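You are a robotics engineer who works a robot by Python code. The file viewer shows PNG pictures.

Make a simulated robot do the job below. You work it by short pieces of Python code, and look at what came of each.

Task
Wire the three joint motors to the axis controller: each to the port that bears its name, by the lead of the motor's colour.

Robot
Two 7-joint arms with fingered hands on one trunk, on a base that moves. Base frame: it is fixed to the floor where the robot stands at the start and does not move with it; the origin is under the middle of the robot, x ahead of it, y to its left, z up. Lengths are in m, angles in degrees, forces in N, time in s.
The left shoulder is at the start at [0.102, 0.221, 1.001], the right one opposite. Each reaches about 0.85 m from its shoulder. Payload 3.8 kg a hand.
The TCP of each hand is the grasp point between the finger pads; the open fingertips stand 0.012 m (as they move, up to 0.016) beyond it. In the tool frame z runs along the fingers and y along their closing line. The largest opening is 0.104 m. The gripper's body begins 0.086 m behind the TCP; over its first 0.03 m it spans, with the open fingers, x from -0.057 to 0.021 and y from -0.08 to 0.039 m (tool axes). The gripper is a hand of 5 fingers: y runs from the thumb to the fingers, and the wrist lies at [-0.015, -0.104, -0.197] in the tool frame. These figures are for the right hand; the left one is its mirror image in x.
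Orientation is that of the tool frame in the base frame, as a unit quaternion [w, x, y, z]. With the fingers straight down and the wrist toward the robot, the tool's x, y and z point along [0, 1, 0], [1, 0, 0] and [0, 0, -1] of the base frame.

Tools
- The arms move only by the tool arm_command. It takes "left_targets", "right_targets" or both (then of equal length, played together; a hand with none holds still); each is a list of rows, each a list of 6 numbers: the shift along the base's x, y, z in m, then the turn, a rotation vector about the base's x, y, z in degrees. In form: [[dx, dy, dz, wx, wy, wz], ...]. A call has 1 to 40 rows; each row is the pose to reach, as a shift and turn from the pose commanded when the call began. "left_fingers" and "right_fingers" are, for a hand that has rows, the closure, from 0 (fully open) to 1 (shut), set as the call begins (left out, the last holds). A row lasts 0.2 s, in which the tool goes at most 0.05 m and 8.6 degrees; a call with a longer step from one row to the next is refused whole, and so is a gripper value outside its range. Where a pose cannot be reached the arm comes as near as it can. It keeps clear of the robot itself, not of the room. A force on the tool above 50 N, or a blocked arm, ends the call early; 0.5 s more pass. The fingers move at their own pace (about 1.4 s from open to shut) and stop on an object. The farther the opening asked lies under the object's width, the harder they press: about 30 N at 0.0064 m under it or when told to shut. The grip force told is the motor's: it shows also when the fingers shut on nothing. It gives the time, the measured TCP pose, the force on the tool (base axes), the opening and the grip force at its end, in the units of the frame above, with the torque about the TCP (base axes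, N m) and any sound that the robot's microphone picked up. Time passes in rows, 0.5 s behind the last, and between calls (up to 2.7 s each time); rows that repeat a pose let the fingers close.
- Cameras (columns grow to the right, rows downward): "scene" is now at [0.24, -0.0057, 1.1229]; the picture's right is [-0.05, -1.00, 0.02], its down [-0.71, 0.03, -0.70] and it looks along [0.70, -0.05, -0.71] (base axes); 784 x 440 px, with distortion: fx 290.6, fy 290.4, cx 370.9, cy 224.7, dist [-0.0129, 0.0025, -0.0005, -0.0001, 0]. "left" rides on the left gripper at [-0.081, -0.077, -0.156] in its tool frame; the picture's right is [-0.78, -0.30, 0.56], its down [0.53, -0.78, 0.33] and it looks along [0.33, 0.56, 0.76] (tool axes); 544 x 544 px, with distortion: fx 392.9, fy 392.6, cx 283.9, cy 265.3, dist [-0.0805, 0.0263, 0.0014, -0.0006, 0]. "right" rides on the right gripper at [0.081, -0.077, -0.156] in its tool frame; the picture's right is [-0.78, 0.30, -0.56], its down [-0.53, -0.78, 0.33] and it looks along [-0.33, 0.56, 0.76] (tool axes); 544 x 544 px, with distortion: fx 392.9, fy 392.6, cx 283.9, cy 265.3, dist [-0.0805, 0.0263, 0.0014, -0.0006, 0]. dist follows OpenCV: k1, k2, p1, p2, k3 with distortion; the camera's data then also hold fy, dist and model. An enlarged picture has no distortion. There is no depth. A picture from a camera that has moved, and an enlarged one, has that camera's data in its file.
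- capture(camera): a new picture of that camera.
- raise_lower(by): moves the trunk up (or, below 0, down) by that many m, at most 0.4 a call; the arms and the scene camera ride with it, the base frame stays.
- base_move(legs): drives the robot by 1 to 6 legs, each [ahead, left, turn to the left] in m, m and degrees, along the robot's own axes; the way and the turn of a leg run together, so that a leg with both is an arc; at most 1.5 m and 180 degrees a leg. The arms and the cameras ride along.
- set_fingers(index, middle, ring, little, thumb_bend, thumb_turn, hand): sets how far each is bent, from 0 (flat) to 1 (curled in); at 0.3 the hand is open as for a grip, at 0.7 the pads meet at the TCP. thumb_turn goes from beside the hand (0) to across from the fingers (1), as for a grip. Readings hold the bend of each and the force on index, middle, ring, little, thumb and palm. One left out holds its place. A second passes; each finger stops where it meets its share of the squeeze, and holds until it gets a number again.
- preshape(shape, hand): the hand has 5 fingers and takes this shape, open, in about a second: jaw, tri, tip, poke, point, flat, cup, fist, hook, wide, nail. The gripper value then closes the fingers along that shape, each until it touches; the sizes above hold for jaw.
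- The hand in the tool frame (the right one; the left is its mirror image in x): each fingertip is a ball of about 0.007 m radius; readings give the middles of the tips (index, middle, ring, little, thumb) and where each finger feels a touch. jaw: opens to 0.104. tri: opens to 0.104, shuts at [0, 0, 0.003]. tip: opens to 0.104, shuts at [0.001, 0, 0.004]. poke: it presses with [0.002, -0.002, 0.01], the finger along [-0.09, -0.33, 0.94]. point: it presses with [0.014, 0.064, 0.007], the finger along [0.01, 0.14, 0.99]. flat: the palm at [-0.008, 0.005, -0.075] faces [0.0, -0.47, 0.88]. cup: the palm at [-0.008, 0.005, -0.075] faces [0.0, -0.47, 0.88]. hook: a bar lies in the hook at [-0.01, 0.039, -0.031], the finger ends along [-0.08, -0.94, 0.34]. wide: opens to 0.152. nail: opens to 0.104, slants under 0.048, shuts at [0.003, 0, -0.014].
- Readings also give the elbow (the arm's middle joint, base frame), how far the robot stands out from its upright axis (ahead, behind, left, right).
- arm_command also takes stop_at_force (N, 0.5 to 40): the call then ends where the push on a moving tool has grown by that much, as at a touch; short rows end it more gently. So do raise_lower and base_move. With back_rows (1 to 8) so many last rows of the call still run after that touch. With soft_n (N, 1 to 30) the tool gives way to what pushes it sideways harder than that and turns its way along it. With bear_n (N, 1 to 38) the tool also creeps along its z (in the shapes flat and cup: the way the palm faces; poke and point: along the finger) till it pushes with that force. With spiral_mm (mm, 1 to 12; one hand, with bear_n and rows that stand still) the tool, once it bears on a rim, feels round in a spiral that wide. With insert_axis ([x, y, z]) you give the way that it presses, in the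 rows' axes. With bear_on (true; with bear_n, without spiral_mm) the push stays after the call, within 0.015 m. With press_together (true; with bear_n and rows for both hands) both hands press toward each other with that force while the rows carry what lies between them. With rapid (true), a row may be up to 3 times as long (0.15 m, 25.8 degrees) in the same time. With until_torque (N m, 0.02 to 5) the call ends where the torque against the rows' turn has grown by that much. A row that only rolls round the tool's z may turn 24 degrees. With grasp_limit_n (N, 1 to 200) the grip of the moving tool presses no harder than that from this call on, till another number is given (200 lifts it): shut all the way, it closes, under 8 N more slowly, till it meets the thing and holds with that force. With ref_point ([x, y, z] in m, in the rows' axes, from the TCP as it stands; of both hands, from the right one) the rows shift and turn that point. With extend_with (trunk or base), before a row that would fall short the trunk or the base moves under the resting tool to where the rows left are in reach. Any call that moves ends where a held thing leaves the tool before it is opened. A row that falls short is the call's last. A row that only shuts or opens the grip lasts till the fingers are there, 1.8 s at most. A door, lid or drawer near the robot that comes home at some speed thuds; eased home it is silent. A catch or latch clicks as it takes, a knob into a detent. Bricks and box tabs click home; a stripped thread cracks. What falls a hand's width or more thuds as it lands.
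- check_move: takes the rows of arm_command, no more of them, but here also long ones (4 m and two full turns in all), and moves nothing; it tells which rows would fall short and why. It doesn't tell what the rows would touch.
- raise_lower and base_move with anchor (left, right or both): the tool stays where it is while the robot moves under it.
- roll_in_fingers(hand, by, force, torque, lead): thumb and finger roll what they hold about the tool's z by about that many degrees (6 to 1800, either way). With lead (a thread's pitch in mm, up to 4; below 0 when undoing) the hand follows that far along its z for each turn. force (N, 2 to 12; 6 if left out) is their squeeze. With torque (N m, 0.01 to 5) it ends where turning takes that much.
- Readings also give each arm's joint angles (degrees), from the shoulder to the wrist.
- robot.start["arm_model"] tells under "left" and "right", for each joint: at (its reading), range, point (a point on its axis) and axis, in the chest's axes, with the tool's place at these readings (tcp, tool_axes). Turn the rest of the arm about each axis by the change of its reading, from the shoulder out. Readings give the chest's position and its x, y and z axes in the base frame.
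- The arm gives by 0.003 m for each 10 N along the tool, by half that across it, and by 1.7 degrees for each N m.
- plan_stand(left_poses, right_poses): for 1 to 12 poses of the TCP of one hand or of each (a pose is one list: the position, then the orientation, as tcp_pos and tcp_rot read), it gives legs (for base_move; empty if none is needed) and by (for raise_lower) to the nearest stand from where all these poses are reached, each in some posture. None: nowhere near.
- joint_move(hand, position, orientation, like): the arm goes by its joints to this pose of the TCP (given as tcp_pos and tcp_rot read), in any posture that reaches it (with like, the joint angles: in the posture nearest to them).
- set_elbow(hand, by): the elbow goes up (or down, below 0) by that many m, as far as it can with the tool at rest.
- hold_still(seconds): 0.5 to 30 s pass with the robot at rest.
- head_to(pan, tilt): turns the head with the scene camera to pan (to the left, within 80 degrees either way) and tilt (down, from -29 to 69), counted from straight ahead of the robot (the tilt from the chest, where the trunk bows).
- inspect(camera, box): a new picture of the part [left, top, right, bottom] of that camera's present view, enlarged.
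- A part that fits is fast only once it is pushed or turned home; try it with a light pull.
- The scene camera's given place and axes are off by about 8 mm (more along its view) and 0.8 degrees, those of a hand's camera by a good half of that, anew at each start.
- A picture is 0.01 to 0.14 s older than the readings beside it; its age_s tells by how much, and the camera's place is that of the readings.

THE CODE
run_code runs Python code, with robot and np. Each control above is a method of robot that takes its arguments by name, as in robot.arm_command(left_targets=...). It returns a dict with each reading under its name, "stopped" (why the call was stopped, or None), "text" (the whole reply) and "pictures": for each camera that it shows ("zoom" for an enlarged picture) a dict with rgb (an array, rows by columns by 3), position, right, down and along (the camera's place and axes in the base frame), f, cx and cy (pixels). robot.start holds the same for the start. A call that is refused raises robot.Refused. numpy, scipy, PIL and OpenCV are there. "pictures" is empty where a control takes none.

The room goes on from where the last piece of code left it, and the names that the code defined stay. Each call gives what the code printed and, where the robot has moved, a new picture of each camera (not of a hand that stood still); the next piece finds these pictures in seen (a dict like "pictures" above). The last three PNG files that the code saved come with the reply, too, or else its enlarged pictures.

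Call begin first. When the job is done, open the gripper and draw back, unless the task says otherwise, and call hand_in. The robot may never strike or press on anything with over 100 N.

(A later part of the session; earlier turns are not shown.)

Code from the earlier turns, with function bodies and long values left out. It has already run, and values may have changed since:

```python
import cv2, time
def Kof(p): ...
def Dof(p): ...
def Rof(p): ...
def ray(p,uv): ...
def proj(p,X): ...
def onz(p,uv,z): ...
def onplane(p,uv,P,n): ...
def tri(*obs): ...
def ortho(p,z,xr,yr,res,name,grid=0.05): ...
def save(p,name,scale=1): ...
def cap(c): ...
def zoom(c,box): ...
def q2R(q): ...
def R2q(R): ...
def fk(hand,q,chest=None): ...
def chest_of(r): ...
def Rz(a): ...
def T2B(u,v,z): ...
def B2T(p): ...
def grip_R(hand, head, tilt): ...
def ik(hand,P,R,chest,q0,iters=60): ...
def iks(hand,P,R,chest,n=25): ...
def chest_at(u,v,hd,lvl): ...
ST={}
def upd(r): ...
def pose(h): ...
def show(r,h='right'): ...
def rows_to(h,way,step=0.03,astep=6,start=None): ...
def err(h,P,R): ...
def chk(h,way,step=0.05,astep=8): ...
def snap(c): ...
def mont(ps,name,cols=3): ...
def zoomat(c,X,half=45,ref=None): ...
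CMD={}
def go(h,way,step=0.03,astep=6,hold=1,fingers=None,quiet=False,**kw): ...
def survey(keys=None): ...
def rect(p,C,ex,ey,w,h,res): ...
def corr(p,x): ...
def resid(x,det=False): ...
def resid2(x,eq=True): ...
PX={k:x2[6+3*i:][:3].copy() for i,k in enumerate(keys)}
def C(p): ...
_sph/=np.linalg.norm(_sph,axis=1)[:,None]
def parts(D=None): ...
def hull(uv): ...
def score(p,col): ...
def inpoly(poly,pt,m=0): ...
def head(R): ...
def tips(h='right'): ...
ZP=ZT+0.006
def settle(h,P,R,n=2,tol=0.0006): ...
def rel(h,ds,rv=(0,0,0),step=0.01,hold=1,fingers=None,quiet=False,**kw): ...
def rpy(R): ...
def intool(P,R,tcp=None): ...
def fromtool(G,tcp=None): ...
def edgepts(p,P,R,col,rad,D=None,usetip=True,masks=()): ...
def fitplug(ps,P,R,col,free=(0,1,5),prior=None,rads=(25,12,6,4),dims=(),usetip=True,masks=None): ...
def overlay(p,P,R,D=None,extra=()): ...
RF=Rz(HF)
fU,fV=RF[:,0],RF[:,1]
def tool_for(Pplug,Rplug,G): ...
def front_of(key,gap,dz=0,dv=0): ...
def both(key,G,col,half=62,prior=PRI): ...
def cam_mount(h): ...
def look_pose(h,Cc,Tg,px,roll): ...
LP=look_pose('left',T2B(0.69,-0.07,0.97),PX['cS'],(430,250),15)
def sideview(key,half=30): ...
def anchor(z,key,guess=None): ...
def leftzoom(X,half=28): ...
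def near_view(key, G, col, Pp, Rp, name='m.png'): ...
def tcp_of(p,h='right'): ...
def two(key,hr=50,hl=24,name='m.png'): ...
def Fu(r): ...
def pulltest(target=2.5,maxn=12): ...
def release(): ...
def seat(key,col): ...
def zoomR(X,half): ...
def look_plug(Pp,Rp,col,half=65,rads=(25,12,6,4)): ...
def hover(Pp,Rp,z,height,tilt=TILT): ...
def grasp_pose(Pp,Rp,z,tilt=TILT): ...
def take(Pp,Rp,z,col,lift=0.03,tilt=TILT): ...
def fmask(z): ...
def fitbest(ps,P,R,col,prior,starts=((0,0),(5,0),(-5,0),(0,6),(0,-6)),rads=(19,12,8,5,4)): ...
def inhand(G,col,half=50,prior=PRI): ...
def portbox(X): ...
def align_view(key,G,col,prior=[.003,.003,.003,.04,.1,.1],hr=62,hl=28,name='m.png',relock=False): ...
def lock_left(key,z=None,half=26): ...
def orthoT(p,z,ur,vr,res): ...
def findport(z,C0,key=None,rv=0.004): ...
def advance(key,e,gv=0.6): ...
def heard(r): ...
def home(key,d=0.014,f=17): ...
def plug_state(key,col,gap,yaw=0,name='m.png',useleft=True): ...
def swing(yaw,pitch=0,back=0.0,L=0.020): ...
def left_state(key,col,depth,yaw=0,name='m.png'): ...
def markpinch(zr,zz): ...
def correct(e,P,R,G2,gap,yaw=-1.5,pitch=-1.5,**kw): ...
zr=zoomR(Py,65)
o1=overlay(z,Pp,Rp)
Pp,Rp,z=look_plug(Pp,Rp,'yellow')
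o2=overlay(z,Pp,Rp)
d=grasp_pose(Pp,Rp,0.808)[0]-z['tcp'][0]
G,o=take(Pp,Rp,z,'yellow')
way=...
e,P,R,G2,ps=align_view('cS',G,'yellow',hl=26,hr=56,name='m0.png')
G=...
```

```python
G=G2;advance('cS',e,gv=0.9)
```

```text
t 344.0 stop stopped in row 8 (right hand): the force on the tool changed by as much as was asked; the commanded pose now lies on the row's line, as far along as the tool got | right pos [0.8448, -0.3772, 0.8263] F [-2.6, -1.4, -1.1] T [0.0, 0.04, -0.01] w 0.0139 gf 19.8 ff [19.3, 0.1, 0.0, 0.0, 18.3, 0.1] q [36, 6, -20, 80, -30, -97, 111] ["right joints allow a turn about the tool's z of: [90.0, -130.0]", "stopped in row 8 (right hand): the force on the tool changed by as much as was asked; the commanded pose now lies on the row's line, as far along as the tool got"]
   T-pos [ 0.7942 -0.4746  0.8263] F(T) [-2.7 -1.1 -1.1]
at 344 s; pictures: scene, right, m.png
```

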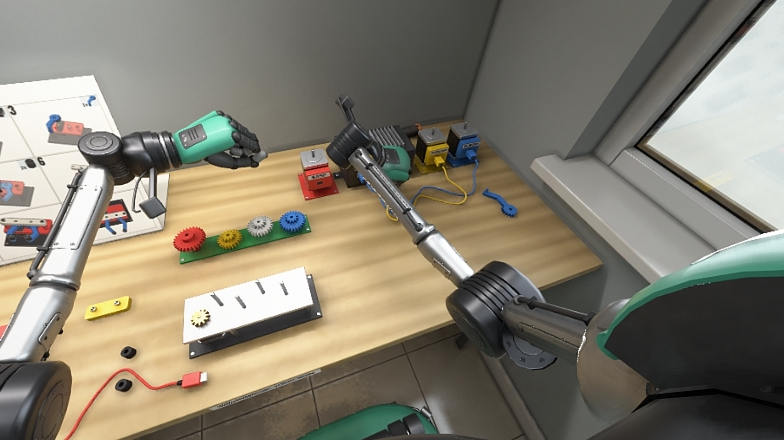

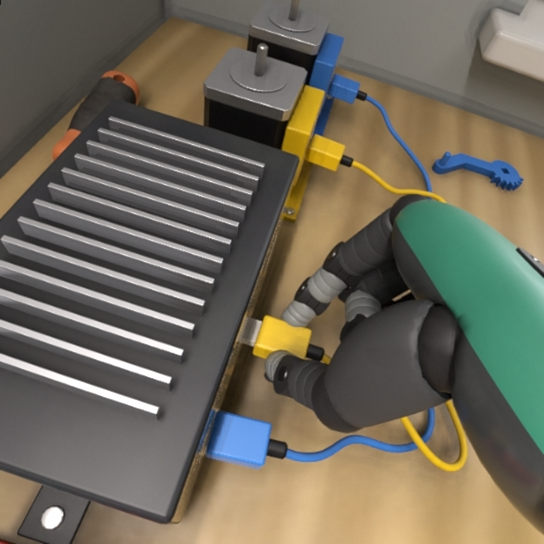

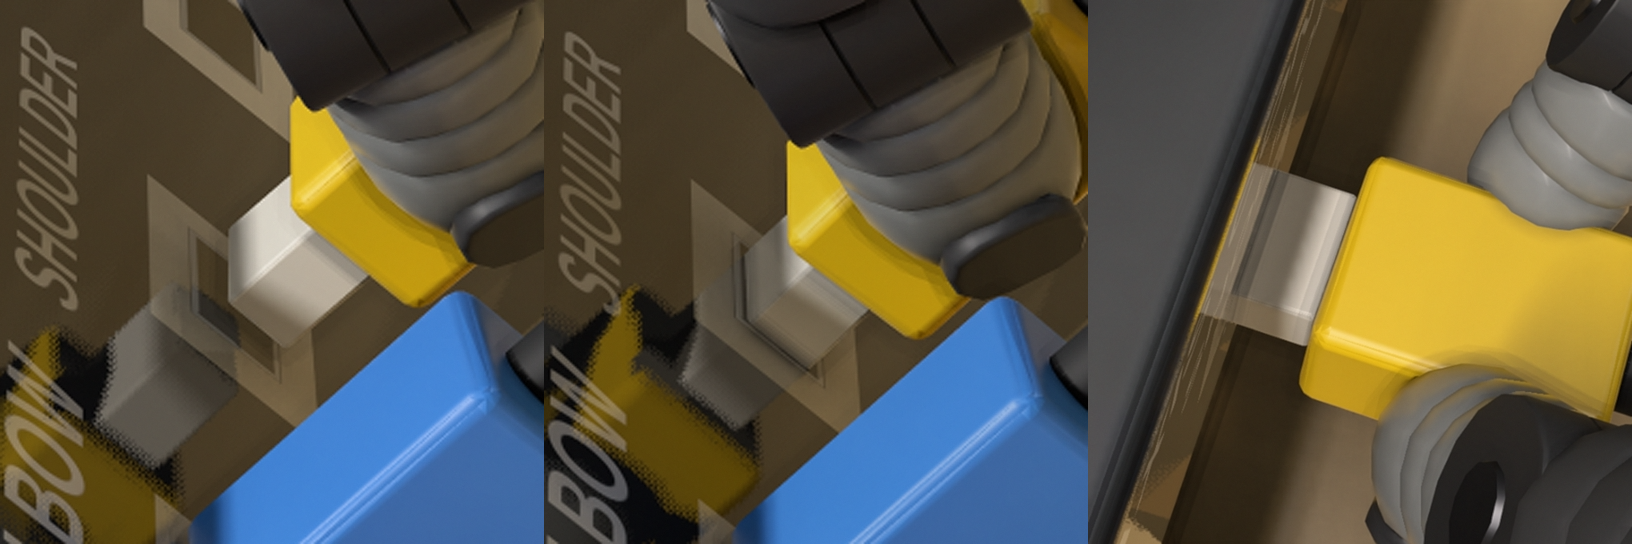

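```python
r=home('cS',0.015,11);print(ST['right_fingertips'])
```

```text
t 347.5 stop stopped in row 15 (right hand): the force on the tool changed by as much as was asked; the commanded pose now lies on the row's line, as far along as the tool got | right pos [0.853, -0.3758, 0.827] F [-6.4, -1.0, -0.1] T [-0.01, -0.01, 0.01] w 0.0123 gf 29.7 ff [27.4, 0.1, 0.0, 0.0, 27.7, 0.0] q [38, 5, -20, 77, -30, -96, 111] ["right joints allow a turn about the tool's z of: [90.0, -130.0]", 'heard: snap', "stopped in row 15 (right hand): the force on the tool changed by as much as was asked; the commanded pose now lies on the row's line, as far along as the tool got"]
   T-pos [ 0.8025 -0.4742  0.827 ] F(T) [-6.5 -0.2 -0.1]
['heard: snap']
[[0.0011, 0.0134, 0.0045], [-0.0074, -0.0022, -0.0585], [-0.0256, -0.004, -0.0658], [-0.0371, -0.0058, -0.0713], [-0.0011, -0.0134, 0.0027]]
at 347 s; pictures: scene, right, m.png
```

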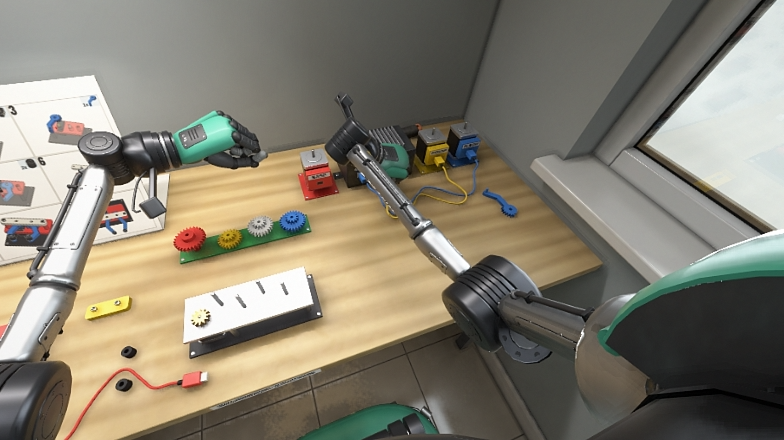

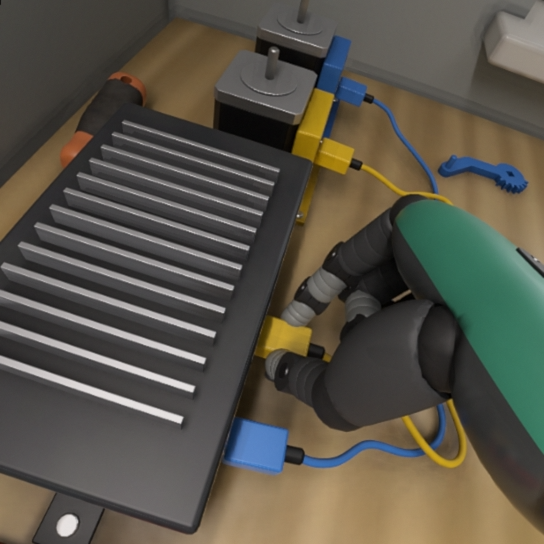

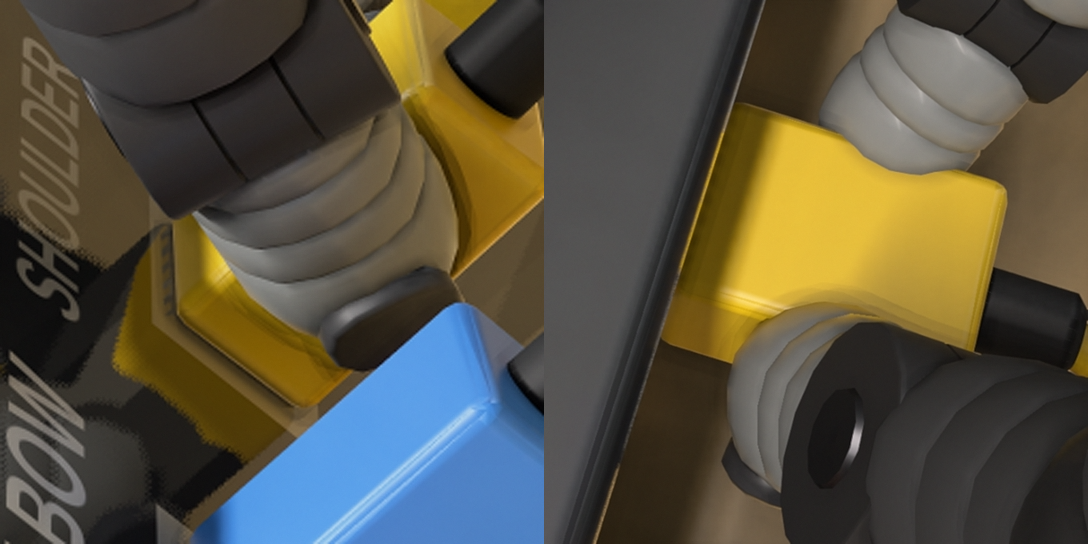

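```python
def release(op=0.74):
    r=rel('right',fU*0.006,step=0.002,hold=3,quiet=True);print(Fu(r).round(1))
    r=rel('right',-fU*0.003,hold=2,quiet=True);print(Fu(r).round(1))
    r=rel('right',[0,0,0],hold=3,fingers=op,quiet=True);print(Fu(r).round(1),r['right_grip_width'],r['right_finger forces'])
    rel('right',[-fU*0.002+[0,0,0.014],-fU*0.025+[0,0,0.055]],step=0.01,stop_at_force=5,hold=1)
pulltest(1.8)
release()
z1=leftzoom(PX['cS']-fU*0.01,22);zr=zoomR((PX['cS']+PX['cE'])/2-fU*0.01,70);mont([z1,zr],'m.png')
```

```text
back 1.7 mm F [-4.1 -0.8  0. ] []
back 2.9 mm F [-2.4 -0.8 -0.1] []
back 3.8 mm F [-0.4 -1.7  0.6] []
back 4.4 mm F [ 0.2 -1.  -1. ] []
back 5.0 mm F [ 3.  -0.7 -2.1] []
[-8.  -0.4 -1. ]
[-4.  -1.4 -0.8]
[-0.9 -0.4 -0.1] 0.0293 [0.0, 0.0, 0.0, 0.1, 0.0, 0.0]
t 359.8 stop None | right pos [0.8279, -0.3773, 0.8816] F [1.3, 0.5, 0.1] T [-0.01, -0.03, 0.01] w 0.0293 gf 0.1 ff [0.0, 0.1, 0.1, 0.0, 0.0, 0.0] q [36, 6, -19, 90, -31, -105, 105] ["right joints allow a turn about the tool's z of: [110.0, -310.0]"]
   T-pos [ 0.7774 -0.4727  0.8816] F(T) [1.4 0.3 0.1]
at 360 s; pictures: scene, right, m.png
```

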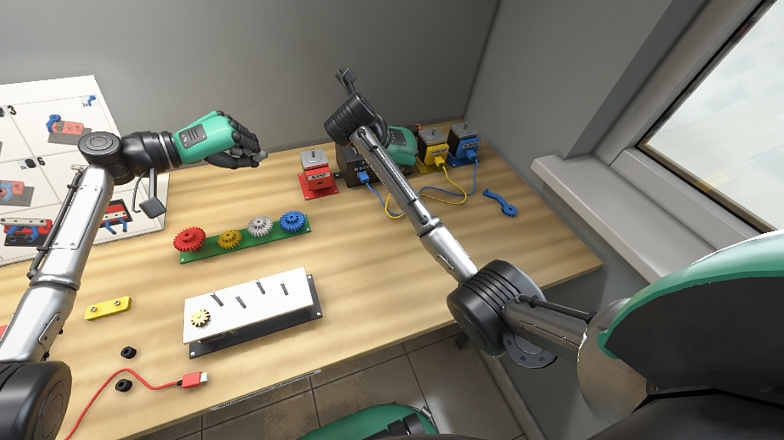

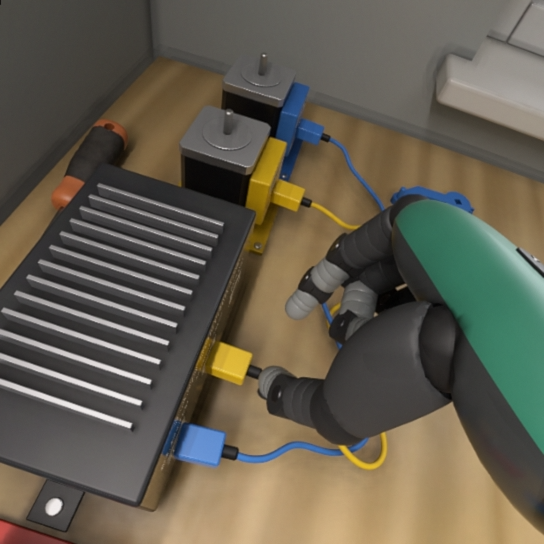

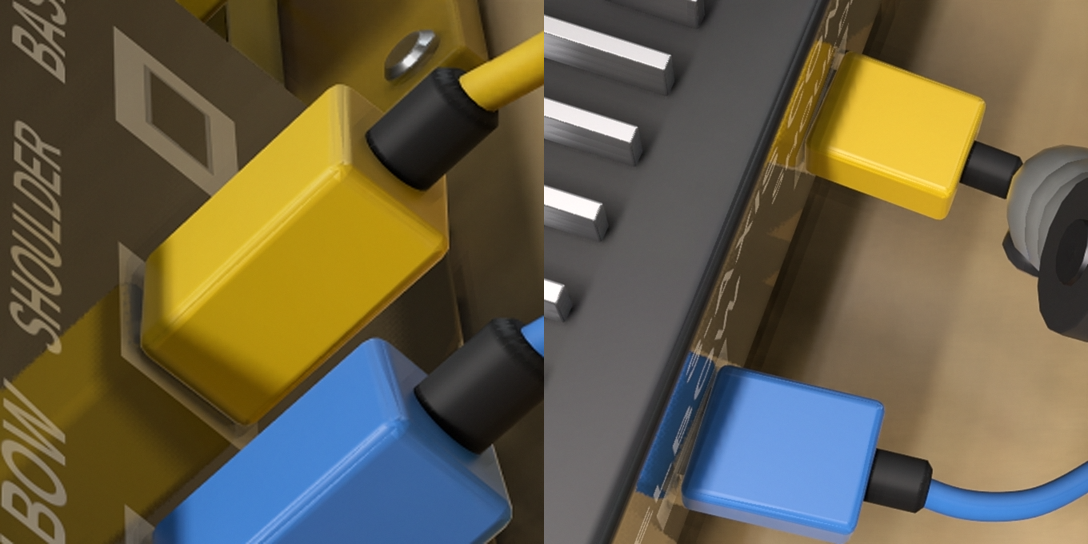

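```python
LP_saved=LP
Rdef=grip_R('right',96.8,0)
go('right',[(T2B(0.72,-0.46,0.92),grip_R('right',45,20)),(T2B(0.62,-0.40,0.94),Rdef)],step=0.03,astep=6,hold=1)
way=[(T2B(0.74,-0.15,0.97),None),(T2B(0.60,-0.03,0.96),Rdef)]
chk('left',way)
go('left',way,step=0.03,astep=6,hold=1)
print(ST['stands out'])
```

```text
t 363.8 stop None | right pos [0.6641, -0.3251, 0.9411] F [0.5, 0.0, -0.9] T [0.01, 0.01, 0.0] w 0.0293 gf 0.1 ff [0.0, 0.0, 0.0, 0.0, 0.0, 0.0] q [22, 34, -16, 136, 24, -102, 34] ["right joints allow a turn about the tool's z of: [20.0, -230.0]"]
   T-pos [ 0.6209 -0.4014  0.9411] err(T) [-0.0009  0.0014 -0.0011] [ 0.1  -0.24 -0.17] elbow [ 0.32 -0.59  0.94]
every row is in reach
left fingertips at the last pose, as now bent (base frame): [[0.594, 0.035, 1.018], [0.591, 0.05, 1.018], [0.587, 0.065, 1.024], [0.584, 0.077, 1.028], [0.619, 0.023, 0.981]]
t 368.2 stop None | left pos [0.5969, 0.0409, 0.9585] F [0.7, 0.4, -0.1] T [-0.01, -0.01, 0.0] w 0.0 gf 0.2 ff [0.0, 0.0, 0.0, 0.0, 0.0, 0.0] q [23, 40, -17, 141, 29, -104, 41] ["left joints allow a turn about the tool's z of: [230.0, -20.0]"]
   T-pos [ 0.5975 -0.0301  0.9585] err(T) [0.0025 0.0001 0.0015] [-0.32 -0.02 -0.33] elbow [0.32 0.19 0.96]
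[0.481, 0.386, 0.476, 0.448]
at 368 s; pictures: scene, right, left
```

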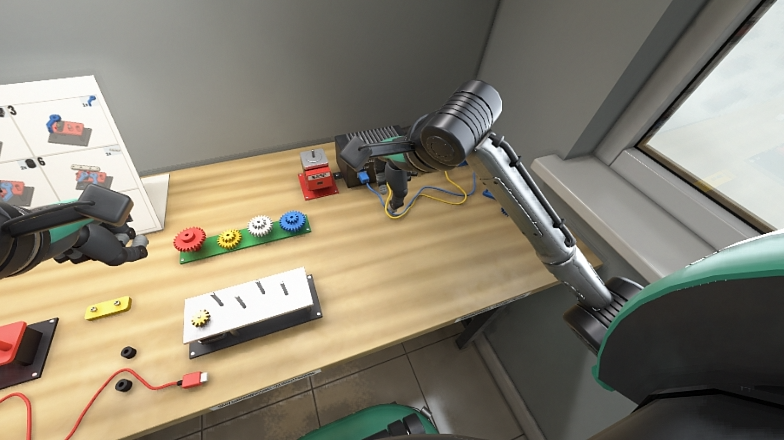

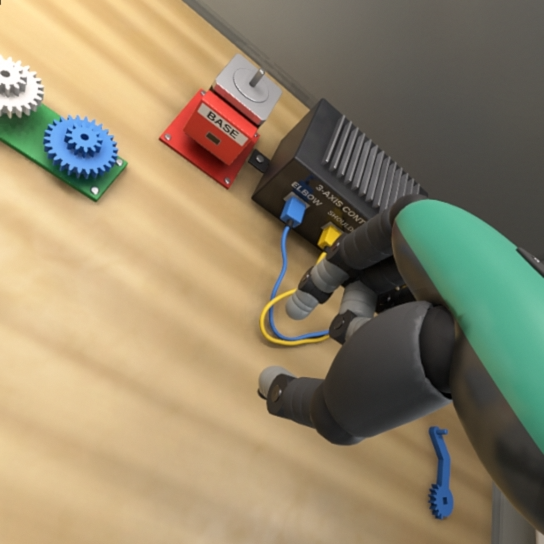

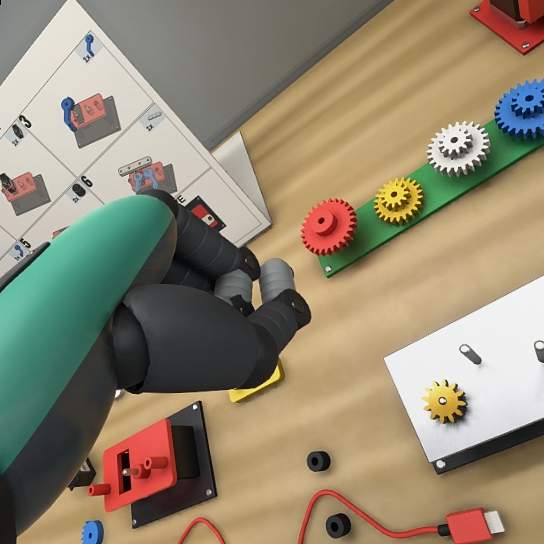

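```python
BASE1=list(ST['robot x, y, heading']);print(BASE1)
r=show(robot.base_move(legs=[[-0.09,0,0],[0,0.36,0]]));CMD.clear()
print(ST['robot x, y, heading'],B2T(ST['robot x, y, heading'][:2]+[0]),B2T(pose('left')[0]),B2T(pose('right')[0]))
upd(robot.preshape(shape='tip',hand='left'))
r=rel('left',[0,0,0],hold=4,fingers=0.68);print(r['left_fingertips'])
upd(robot.head_to(pan=0,tilt=52))
zs=zoom('scene',[220,170,520,340])
```

```text
[0.2115, -0.1925, 6.8]
t 371.9 stop None | right pos [0.5331, 0.0175, 0.9407] F [-0.5, -0.3, 0.5] T [-0.01, -0.01, -0.03] w 0.0293 gf 0.0 ff [0.1, 0.0, 0.0, 0.0, 0.0, 0.0] q [21, 34, -16, 136, 24, -102, 34] []
[0.0806, 0.1517, 6.4] [0.098  0.1411 0.    ] [0.5123 0.3246 0.9588] [ 0.5314 -0.0457  0.9407]
t 375.4 stop None | left pos [0.4694, 0.3821, 0.958] F [0.0, 0.5, -0.3] T [0.02, -0.01, -0.03] w 0.0339 gf 0.1 ff [0.1, 0.0, 0.0, 0.1, 0.0, 0.0] q [23, 40, -17, 140, 29, -104, 41] ["left joints allow a turn about the tool's z of: [230.0, -20.0]"]
   T-pos [0.5113 0.3238 0.958 ] F(T) [-0.1  0.1 -0.2]
[[0.0003, 0.0238, 0.0042], [0.0091, -0.004, -0.047], [0.0249, -0.0073, -0.0546], [0.0367, -0.0079, -0.0619], [-0.0006, -0.0255, 0.0035]]
at 377 s; pictures: scene, right, left, 596_zoom.png
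```

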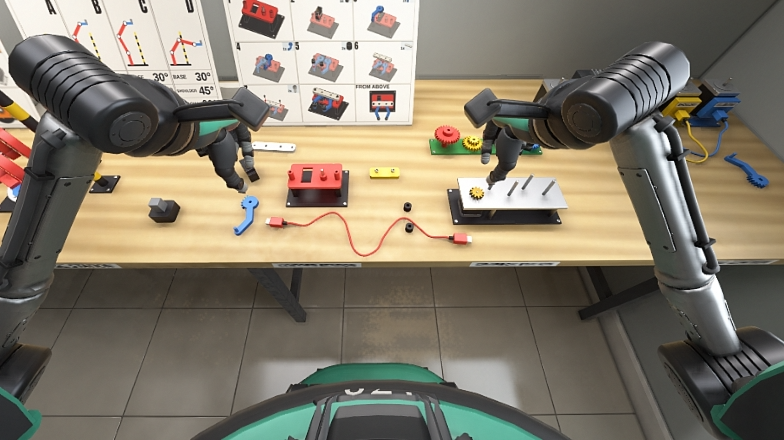

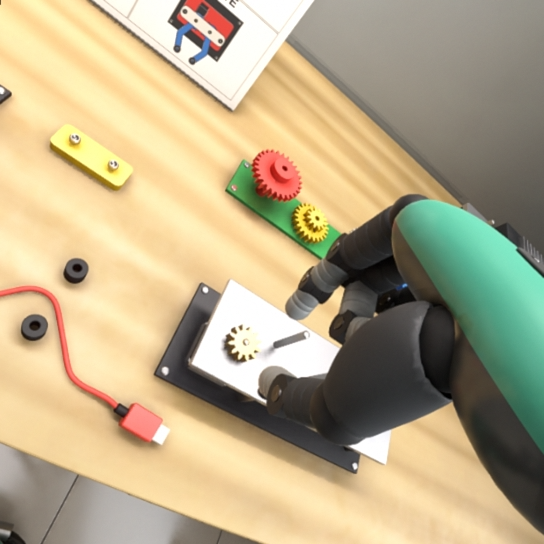

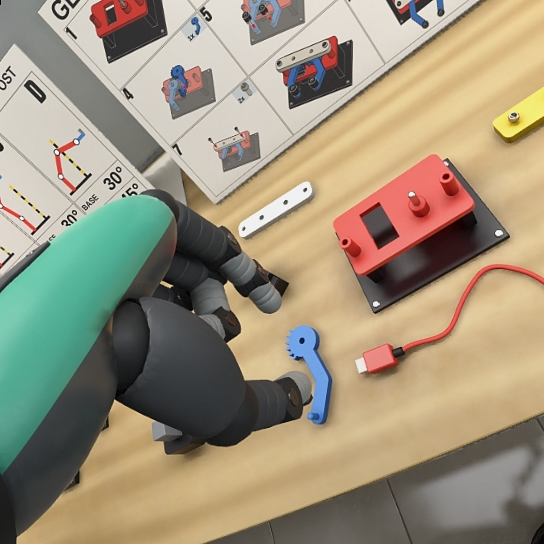

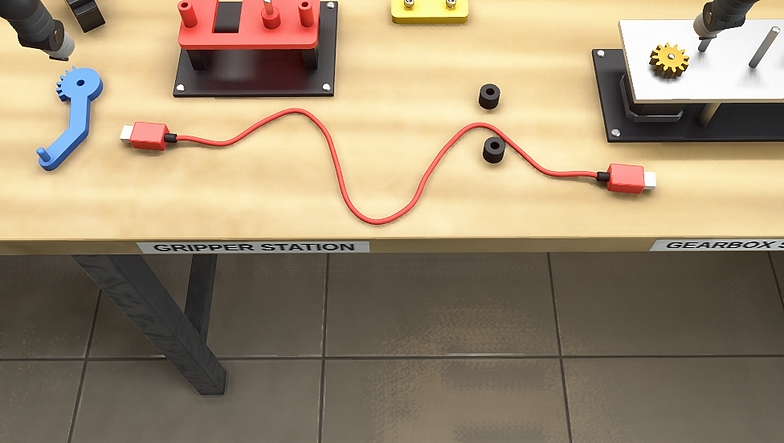

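```python
pl=cap('left');tl_=tcp_of(pl,'left');f=np.array(ST['left_fingertips'])[[0,4]]
zf=zoomat('left',tl_[0],70,pl);tz=tcp_of(zf,'left')
def balls(z,t,f):
    im=np.ascontiguousarray(z['rgb']).copy()
    for X,r_ in zip(f@t[1].T+t[0],(0.0073,0.009)):
        d=(X-z['position'])@z['along'];cv2.circle(im,tuple(proj(z,X).round().astype(int).tolist()),int(r_*z['f']/d),(0,255,0),1)
    return im
zr=zoomR(pose('right')[0],70)
mont([balls(zf,tz,f),balls(zr,zr['tcp'],np.array(ST['right_fingertips'])[[0,4]])],'m.png')
PpR=onz(C(cap('right')),(141,422),ZP);PpL=onz(pl,(379,359),ZP);print(B2T(PpR),B2T(PpL),zf['f'])
```

```text
[ 0.4892 -0.0345  0.787 ] [0.5328 0.3351 0.787 ] 1507.3
at 377 s; pictures: m.png
```

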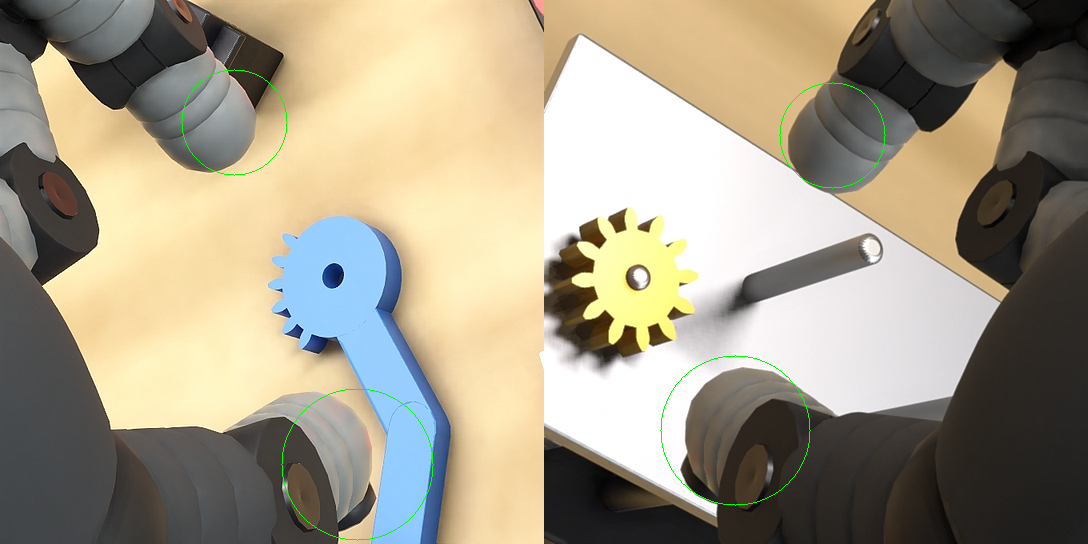

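```python
CALL=np.array([0.0039,0.0011,0,0,0,0])
def CL(p): return corr(p,CALL)
pr=C(cap('right'));ps_=cap('scene');pl=CL(cap('left'))
print('gearbox top NL',B2T(tri((pr,(188,358)),(ps_,(461,210)))[0]),'FL',B2T(tri((pr,(230,280)),(ps_,(458,179)))[0]))
for zz in (0.82,0.83,0.84):print(zz,B2T(onz(pr,(188,358),zz)),B2T(onz(pr,(386,464),zz)))
print('base NL',B2T(onz(pr,(155,374),0.785)),B2T(onz(pr,(357,473),0.785)))
print('frame base',B2T(onz(pl,(375,313),0.785)),B2T(onz(pl,(509,237),0.785)))
for zz in (0.82,0.83,0.84):print(zz,B2T(onz(pl,(362,277),zz)),B2T(onz(pl,(474,208),zz)))
print('blue2',B2T(onz(pl,(302,341),0.787)),B2T(onz(pl,(316,417),0.787)))
print('spacers',B2T(onz(pr,(34,325),0.793)),B2T(onz(pr,(77,268),0.793)))
print('plugL',B2T(onz(pl,(379,359),ZP)))
REF_R=pr;REF_L=pl
```

```text
gearbox top NL [ 0.532  -0.0327  0.8353] FL [ 0.5878 -0.0302  0.8584]
0.82 [ 0.5366 -0.0372  0.82  ] [ 0.5335 -0.2467  0.82  ]
0.83 [ 0.5336 -0.0344  0.83  ] [ 0.5306 -0.2363  0.83  ]
0.84 [ 0.5305 -0.0316  0.84  ] [ 0.5276 -0.2259  0.84  ]
base NL [ 0.5244 -0.0285  0.785 ] [ 0.5236 -0.2466  0.785 ]
frame base [0.5687 0.3177 0.785 ] [0.5656 0.1919 0.785 ]
0.82 [0.5876 0.3055 0.82  ] [0.5859 0.2033 0.82  ]
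0.83 [0.5822 0.3033 0.83  ] [0.5805 0.2046 0.83  ]
0.84 [0.5769 0.301  0.84  ] [0.5752 0.2059 0.84  ]
blue2 [0.5811 0.394  0.787 ] [0.5109 0.4069 0.787 ]
spacers [0.5149 0.0621 0.793 ] [0.5644 0.0612 0.793 ]
plugL [0.5301 0.332  0.787 ]
at 377 s; pictures: none, as the robot has not moved
```

```python
def fmask(z):
    h=z.get('hand','right');Pt,Rt=z['tcp'];f=np.array(ST[h+'_fingertips']);o=[];sx=np.array([1 if h=='right' else -1,1,1])
    th=np.r_[f[4]+_sph*0.0095,f[4]+sx*[0.001,-0.008,-0.016]+_sph*0.012,f[4]+sx*[0.002,-0.018,-0.04]+_sph*0.014]
    o.append(hull(proj(z,th@Rt.T+Pt)))
    o.append(hull(proj(z,(f[0]+sx*[-0.001,0,-0.002]+_sph*0.0062)@Rt.T+Pt)));return o
def zoomH(h,X,half):
    cc=C if h=='right' else CL
    p=cap(h);z=zoomat(h,X,half,cc(p));t=tcp_of(z,h);z=cc(z);z['tcp']=t;z['hand']=h;return z
def lookH(h,Pp,Rp,col,half=65):
    z=zoomH(h,Pp,half);P1,R1,_,info=fitplug([z],Pp,Rp,col,masks=[fmask(z)]);print(h,'plug',B2T(P1),round(head(R1),1),info);return P1,R1,z
TL={'right':-30,'left':15}
def carry_pose(h,Pp,Rp,zz):
    R=grip_R(h,head(Rp)+180,TL[h]);P=Pp+Rp[:,0]*0.0037*np.sin(np.radians(TL[h]));P[2]=zz;return P,R
RP={}
z=zoomH('right',PpR,60);P1,R1,_,info=fitplug([z],PpR,Rz(-87),'red');RP['right']=(P1,R1);o1=overlay(z,P1,R1);print(B2T(P1),head(R1),info)
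PpL=onz(pl,(379,359),ZP);z=zoomH('left',PpL,60);P1,R1,_,info=fitplug([z],PpL,Rz(90),'red');RP['left']=(P1,R1);o2=overlay(z,P1,R1);print(B2T(P1),head(R1),info)
mont([o1,o2],'m.png')
for h in RP: chk(h,[carry_pose(h,*RP[h],0.90),carry_pose(h,*RP[h],0.793)])
```

```text
[ 0.4889 -0.0342  0.787 ] -88.22747750102529 (94, 0.91)
[0.5296 0.3308 0.787 ] 89.15739256711547 (94, 0.26)
every row is in reach
right fingertips at the last pose, as now bent (base frame): [[0.512, 0.024, 0.789], [0.486, 0.042, 0.839], [0.483, 0.031, 0.853], [0.483, 0.024, 0.865], [0.469, 0.024, 0.789]]
every row is in reach
left fingertips at the last pose, as now bent (base frame): [[0.511, 0.391, 0.79], [0.484, 0.414, 0.837], [0.481, 0.431, 0.84], [0.48, 0.445, 0.844], [0.462, 0.392, 0.791]]
at 377 s; pictures: scene, m.png
```

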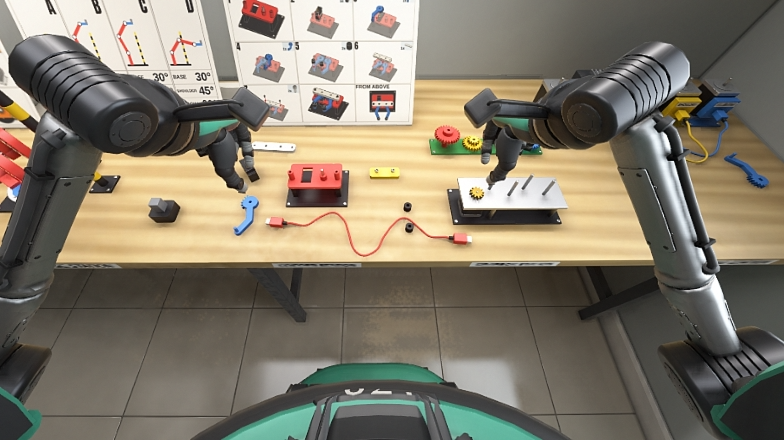

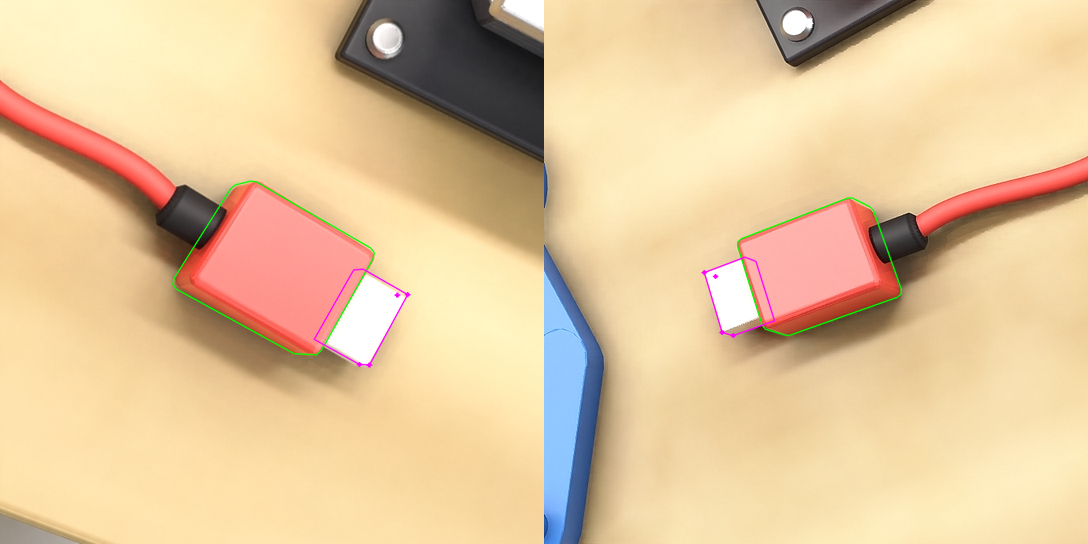

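```python
os_=[]
for h in ('right','left'):
    go(h,[carry_pose(h,*RP[h],0.90)],step=0.02,astep=5,hold=1,fingers=0.71)
    go(h,[carry_pose(h,*RP[h],0.86)],step=0.01,hold=1,quiet=True)
    go(h,[carry_pose(h,*RP[h],0.812)],step=0.005,hold=2,stop_at_force=2.5)
    P1,R1,z=lookH(h,*RP[h],'red');RP[h]=(P1,R1);RP[h+'z']=z;os_.append(overlay(z,P1,R1))
    print('offset',B2T(carry_pose(h,P1,R1,0.812)[0]-z['tcp'][0]))
mont(os_,'m.png')
```

```text
t 378.8 stop None | right pos [0.4892, 0.0252, 0.9003] F [0.1, 0.1, 0.4] T [0.05, 0.0, -0.03] w 0.0279 gf 0.0 ff [0.0, 0.0, 0.0, 0.0, 0.0, 0.0] q [75, 44, -90, 132, 29, -115, 74] ["right joints allow a turn about the tool's z of: [90.0, -250.0]"]
   T-pos [ 0.4887 -0.0329  0.9003] err(T) [ 0.0003  0.0005 -0.0003] [-0.34  0.22  0.12] elbow [ 0.35 -0.27  1.09]
t 382.7 stop None | right pos [0.4902, 0.0255, 0.8129] F [-0.6, 0.2, 0.1] T [0.01, 0.02, 0.03] w 0.0279 gf 0.1 ff [0.1, 0.1, 0.0, 0.1, 0.0, 0.0] q [68, 42, -98, 124, 19, -107, 78] ["right joints allow a turn about the tool's z of: [10.0, -250.0]"]
   T-pos [ 0.4898 -0.0327  0.8129] err(T) [-0.0007  0.0003 -0.0009] [-0.24  0.12  0.06] elbow [ 0.34 -0.26  1.06]
right plug [ 0.4892 -0.0347  0.787 ] -87.9 (83, 0.73)
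offset [ 0.0002 -0.0004 -0.0004]
t 384.2 stop None | left pos [0.4884, 0.3929, 0.8982] F [0.7, 0.4, -0.6] T [-0.02, 0.01, 0.0] w 0.03 gf 0.0 ff [0.0, 0.0, 0.0, 0.0, 0.0, 0.0] q [6, 39, -2, 131, 43, -79, 28] ["left joints allow a turn about the tool's z of: [210.0, -50.0]"]
   T-pos [0.5315 0.3323 0.8982] err(T) [-0.0017 -0.0005  0.0018] [-0.14 -0.12  0.07] elbow [0.17 0.54 0.95]
t 388.3 stop None | left pos [0.4872, 0.3917, 0.8129] F [-0.9, -0.4, -0.7] T [0.01, 0.01, -0.03] w 0.03 gf 0.2 ff [0.0, 0.0, 0.0, 0.0, 0.1, 0.1] q [-2, 37, -6, 124, 37, -66, 23] ["left joints allow a turn about the tool's z of: [200.0, -90.0]"]
   T-pos [0.5302 0.3313 0.8129] err(T) [-0.0004  0.0005 -0.0009] [-0.06 -0.04  0.06] elbow [0.14 0.53 0.94]
left plug [0.5315 0.3292 0.787 ] 88.8 (123, 0.5)
offset [ 0.0022 -0.0016  0.    ]
at 388 s; pictures: scene, right, left, m.png
```

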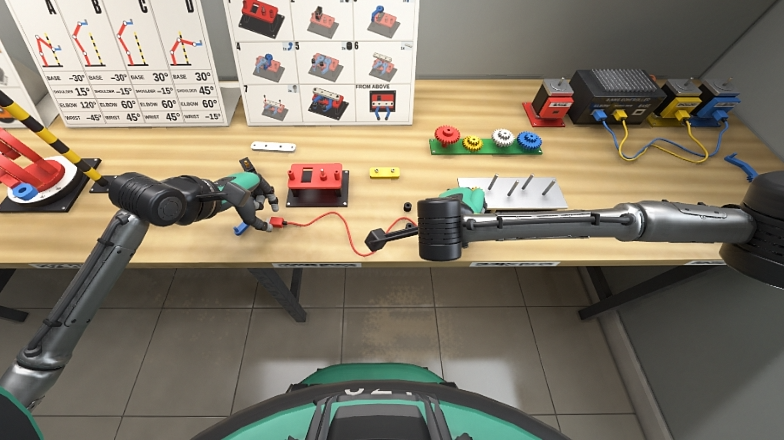

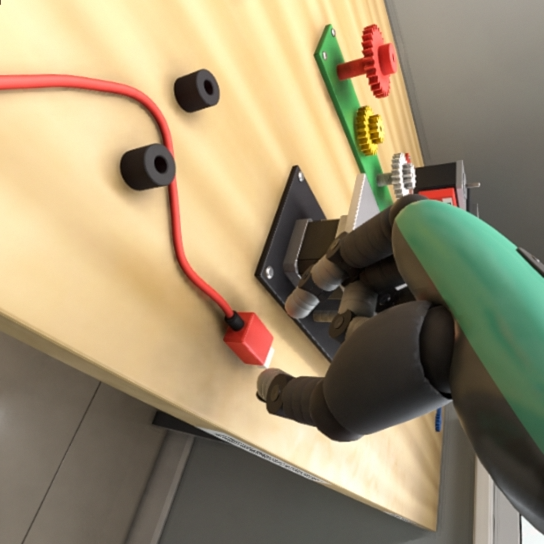

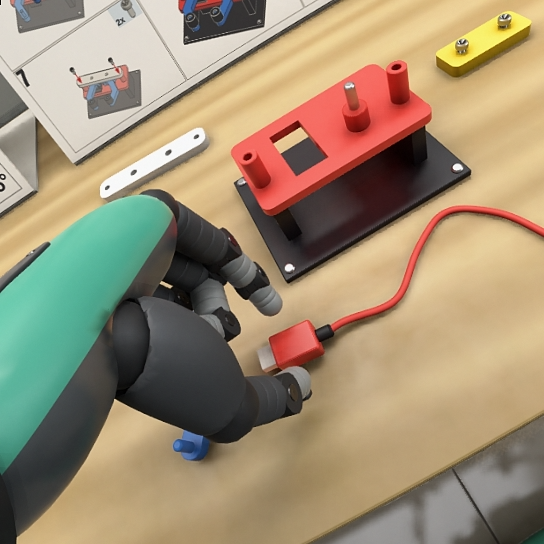

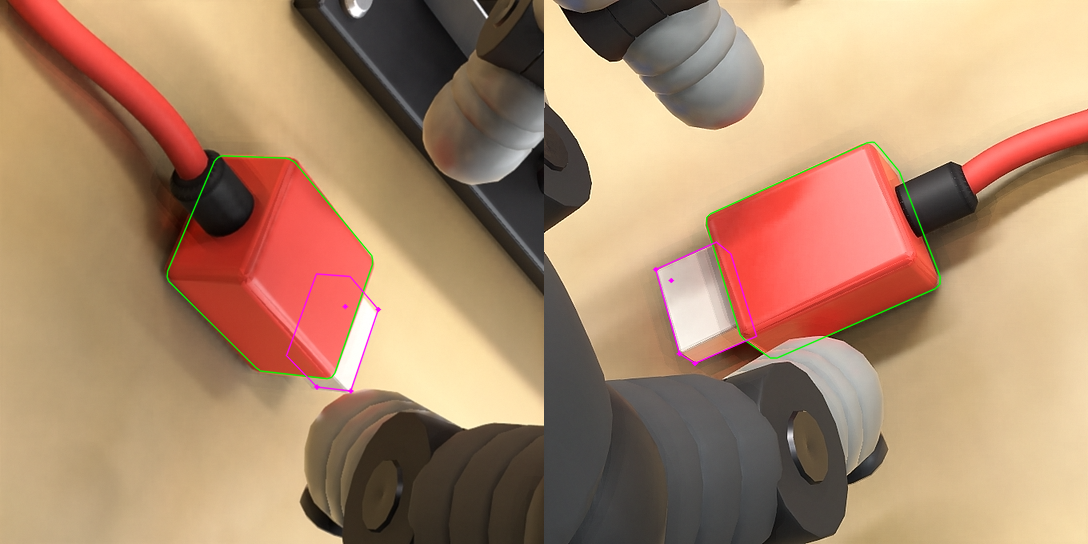

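```python
for h in ('right','left'):
    d=carry_pose(h,*RP[h],0.80)[0]-RP[h+'z']['tcp'][0]
    rel(h,d,step=0.004,hold=1,stop_at_force=2,quiet=True)
    r=rel(h,[0,0,-0.013],step=0.001,stop_at_force=1.5);print(r.get(h+'_touch'))
    r=rel(h,[0,0,0.0003],hold=6,fingers=1.0,grasp_limit_n=14);print(r.get(h+'_touch'))
mont([zoomH(h,RP[h][0],70) for h in('left','right')],'m.png')
```

```text
t 391.9 stop stopped in row 9 (right hand): the force on the tool changed by as much as was asked; the commanded pose now lies on the row's line, as far along as the tool got | right pos [0.4904, 0.026, 0.793] F [0.1, -0.5, -0.3] T [-0.02, 0.01, 0.04] w 0.0308 gf 0.0 ff [0.2, 0.0, 0.1, 0.0, 0.0, 0.1] q [66, 42, -99, 122, 17, -105, 79] ["right joints allow a turn about the tool's z of: [80.0, -250.0]", "stopped in row 9 (right hand): the force on the tool changed by as much as was asked; the commanded pose now lies on the row's line, as far along as the tool got"]
   T-pos [ 0.49   -0.0322  0.793 ] F(T) [ 0.  -0.5 -0.3]
None
t 394.3 stop None | right pos [0.4914, 0.0254, 0.7923] F [0.6, -0.8, 0.3] T [0.03, -0.01, 0.0] w 0.0133 gf 13.7 ff [13.8, 0.0, 0.0, 0.1, 13.8, 0.0] q [67, 42, -99, 122, 17, -105, 79] ["right joints allow a turn about the tool's z of: [80.0, -250.0]"]
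   T-pos [ 0.491  -0.033   0.7923] F(T) [ 0.1 -0.   0.2]
[[0.0009, 0.0086, 0.0038], None, None, None, [0.0003, -0.0105, 0.0021]]
t 398.1 stop stopped in row 10 (left hand): the force on the tool changed by as much as was asked; the commanded pose now lies on the row's line, as far along as the tool got | left pos [0.4905, 0.39, 0.793] F [0.0, 0.1, 0.6] T [-0.02, 0.02, -0.01] w 0.0312 gf 0.2 ff [0.1, 0.1, 0.0, 0.0, 0.9, 0.0] q [-2, 36, -8, 121, 36, -63, 22] ["left joints allow a turn about the tool's z of: [200.0, -90.0]", "stopped in row 10 (left hand): the force on the tool changed by as much as was asked; the commanded pose now lies on the row's line, as far along as the tool got"]
   T-pos [0.5332 0.3292 0.793 ] F(T) [0.  0.1 0.6]
[None, None, None, None, [0.0059, -0.0259, 0.0112]]
t 400.4 stop None | left pos [0.4896, 0.3914, 0.7942] F [0.1, 0.2, 0.1] T [-0.02, 0.01, -0.01] w 0.0131 gf 14.4 ff [12.4, 0.0, 0.0, 0.0, 12.5, 0.0] q [-3, 36, -8, 121, 36, -63, 22] ["left joints allow a turn about the tool's z of: [200.0, -90.0]"]
   T-pos [0.5325 0.3307 0.7942] F(T) [-0.1 -0.1  0.1]
[[-0.0004, 0.0083, 0.0049], None, None, None, [0.0006, -0.0087, 0.0029]]
at 400 s; pictures: scene, right, left, m.png
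```

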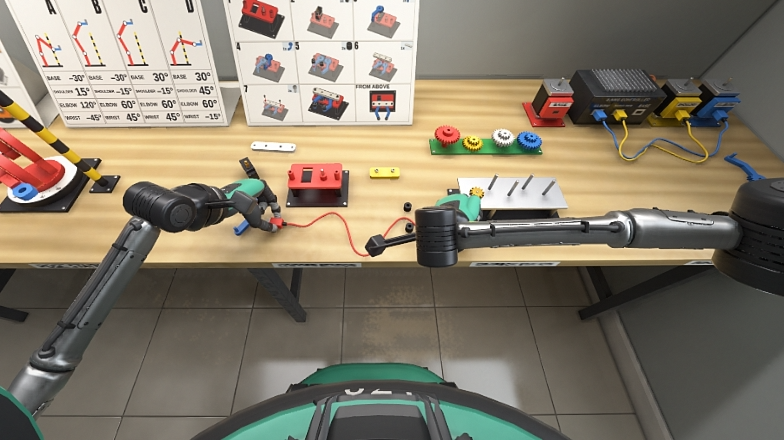

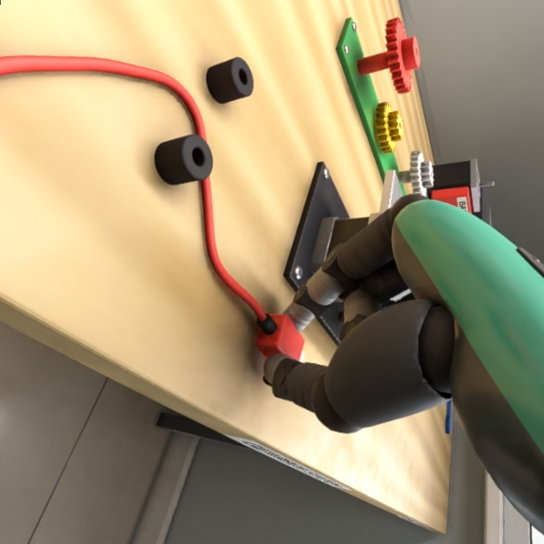

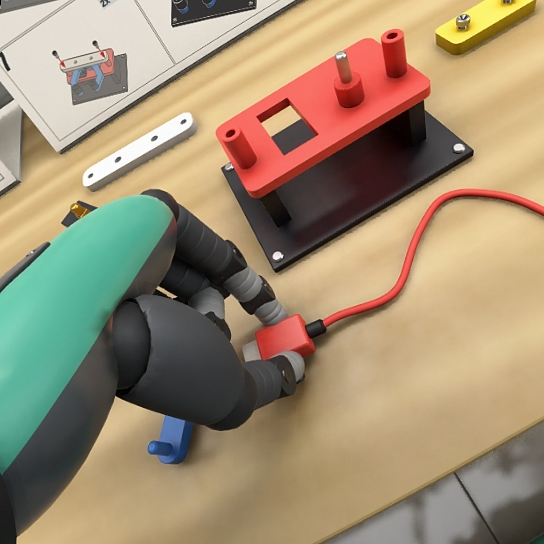

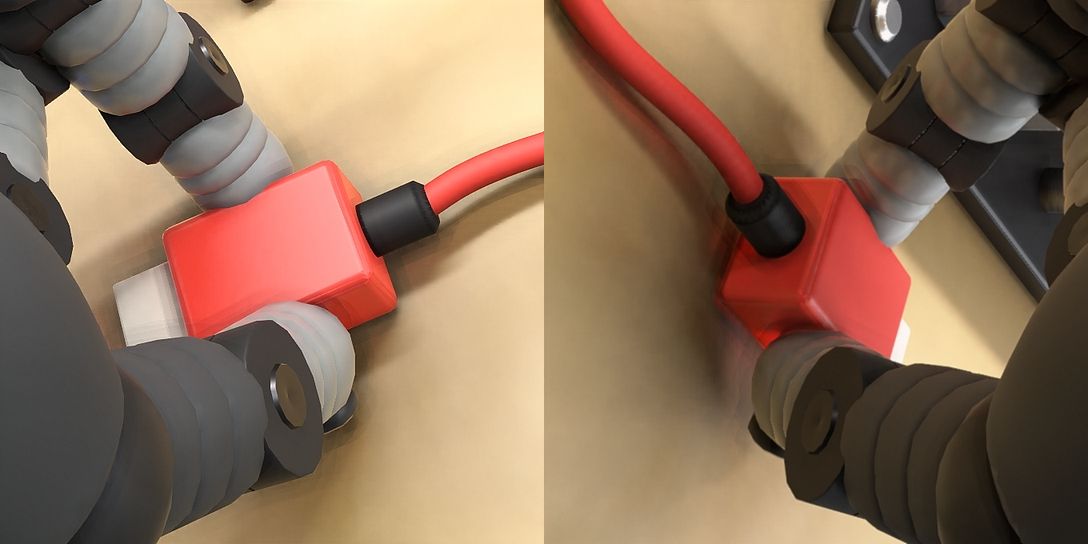

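```python
def both_rel(dl,dr,n,hold=2,rvl=(0,0,0),rvr=(0,0,0),**kw):
    L=[[float(x) for x in np.r_[np.array(dl),rvl]*(i+1)/n] for i in range(n)];Rr=[[float(x) for x in np.r_[np.array(dr),rvr]*(i+1)/n] for i in range(n)]
    r=robot.arm_command(left_targets=L+[L[-1]]*hold,right_targets=Rr+[Rr[-1]]*hold,**kw);CMD.clear();show(r,'left');show(r,'right');return r
both_rel(T2B(0,-0.002,0.025),T2B(0.001,0.005,0.025),8)
z0=zoomH('right',T2B(0.52,0.06,0.80),130)
both_rel(T2B(0,0,0.035),T2B(0.001,0.0,0.035),8)
z1=zoomH('right',T2B(0.52,0.06,0.80),130);mont([z0,z1],'m.png')
```

```text
t 402.7 stop None | left pos [0.4906, 0.3889, 0.8165] F [0.9, 0.5, 0.3] T [-0.06, 0.0, 0.01] w 0.013 gf 13.8 ff [12.5, 0.0, 0.0, 0.1, 12.5, 0.0] q [-1, 37, -7, 124, 37, -67, 23] ["left joints allow a turn about the tool's z of: [200.0, -90.0]", "right joints allow a turn about the tool's z of: [10.0, -250.0]"]
t 402.7 stop None | right pos [0.4912, 0.0306, 0.8197] F [0.7, 0.1, -0.7] T [0.03, -0.03, -0.02] w 0.0133 gf 13.6 ff [13.5, 0.0, 0.0, 0.0, 13.5, 0.1] q [68, 42, -96, 124, 19, -108, 77] ["left joints allow a turn about the tool's z of: [200.0, -90.0]", "right joints allow a turn about the tool's z of: [10.0, -250.0]"]
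t 404.7 stop None | left pos [0.4898, 0.3896, 0.8532] F [-0.5, 0.0, -0.5] T [0.02, -0.02, -0.01] w 0.0123 gf 14.0 ff [12.6, 0.0, 0.0, 0.1, 12.6, 0.0] q [2, 38, -5, 128, 39, -72, 26] ["left joints allow a turn about the tool's z of: [210.0, -60.0]", "right joints allow a turn about the tool's z of: [80.0, -250.0]"]
t 404.7 stop None | right pos [0.4925, 0.0315, 0.8535] F [1.1, 0.0, 0.9] T [0.0, -0.02, 0.01] w 0.0133 gf 13.7 ff [13.5, 0.0, 0.1, 0.0, 13.5, 0.0] q [70, 42, -92, 128, 23, -111, 75] ["left joints allow a turn about the tool's z of: [210.0, -60.0]", "right joints allow a turn about the tool's z of: [80.0, -250.0]"]
at 405 s; pictures: scene, right, left, m.png
```

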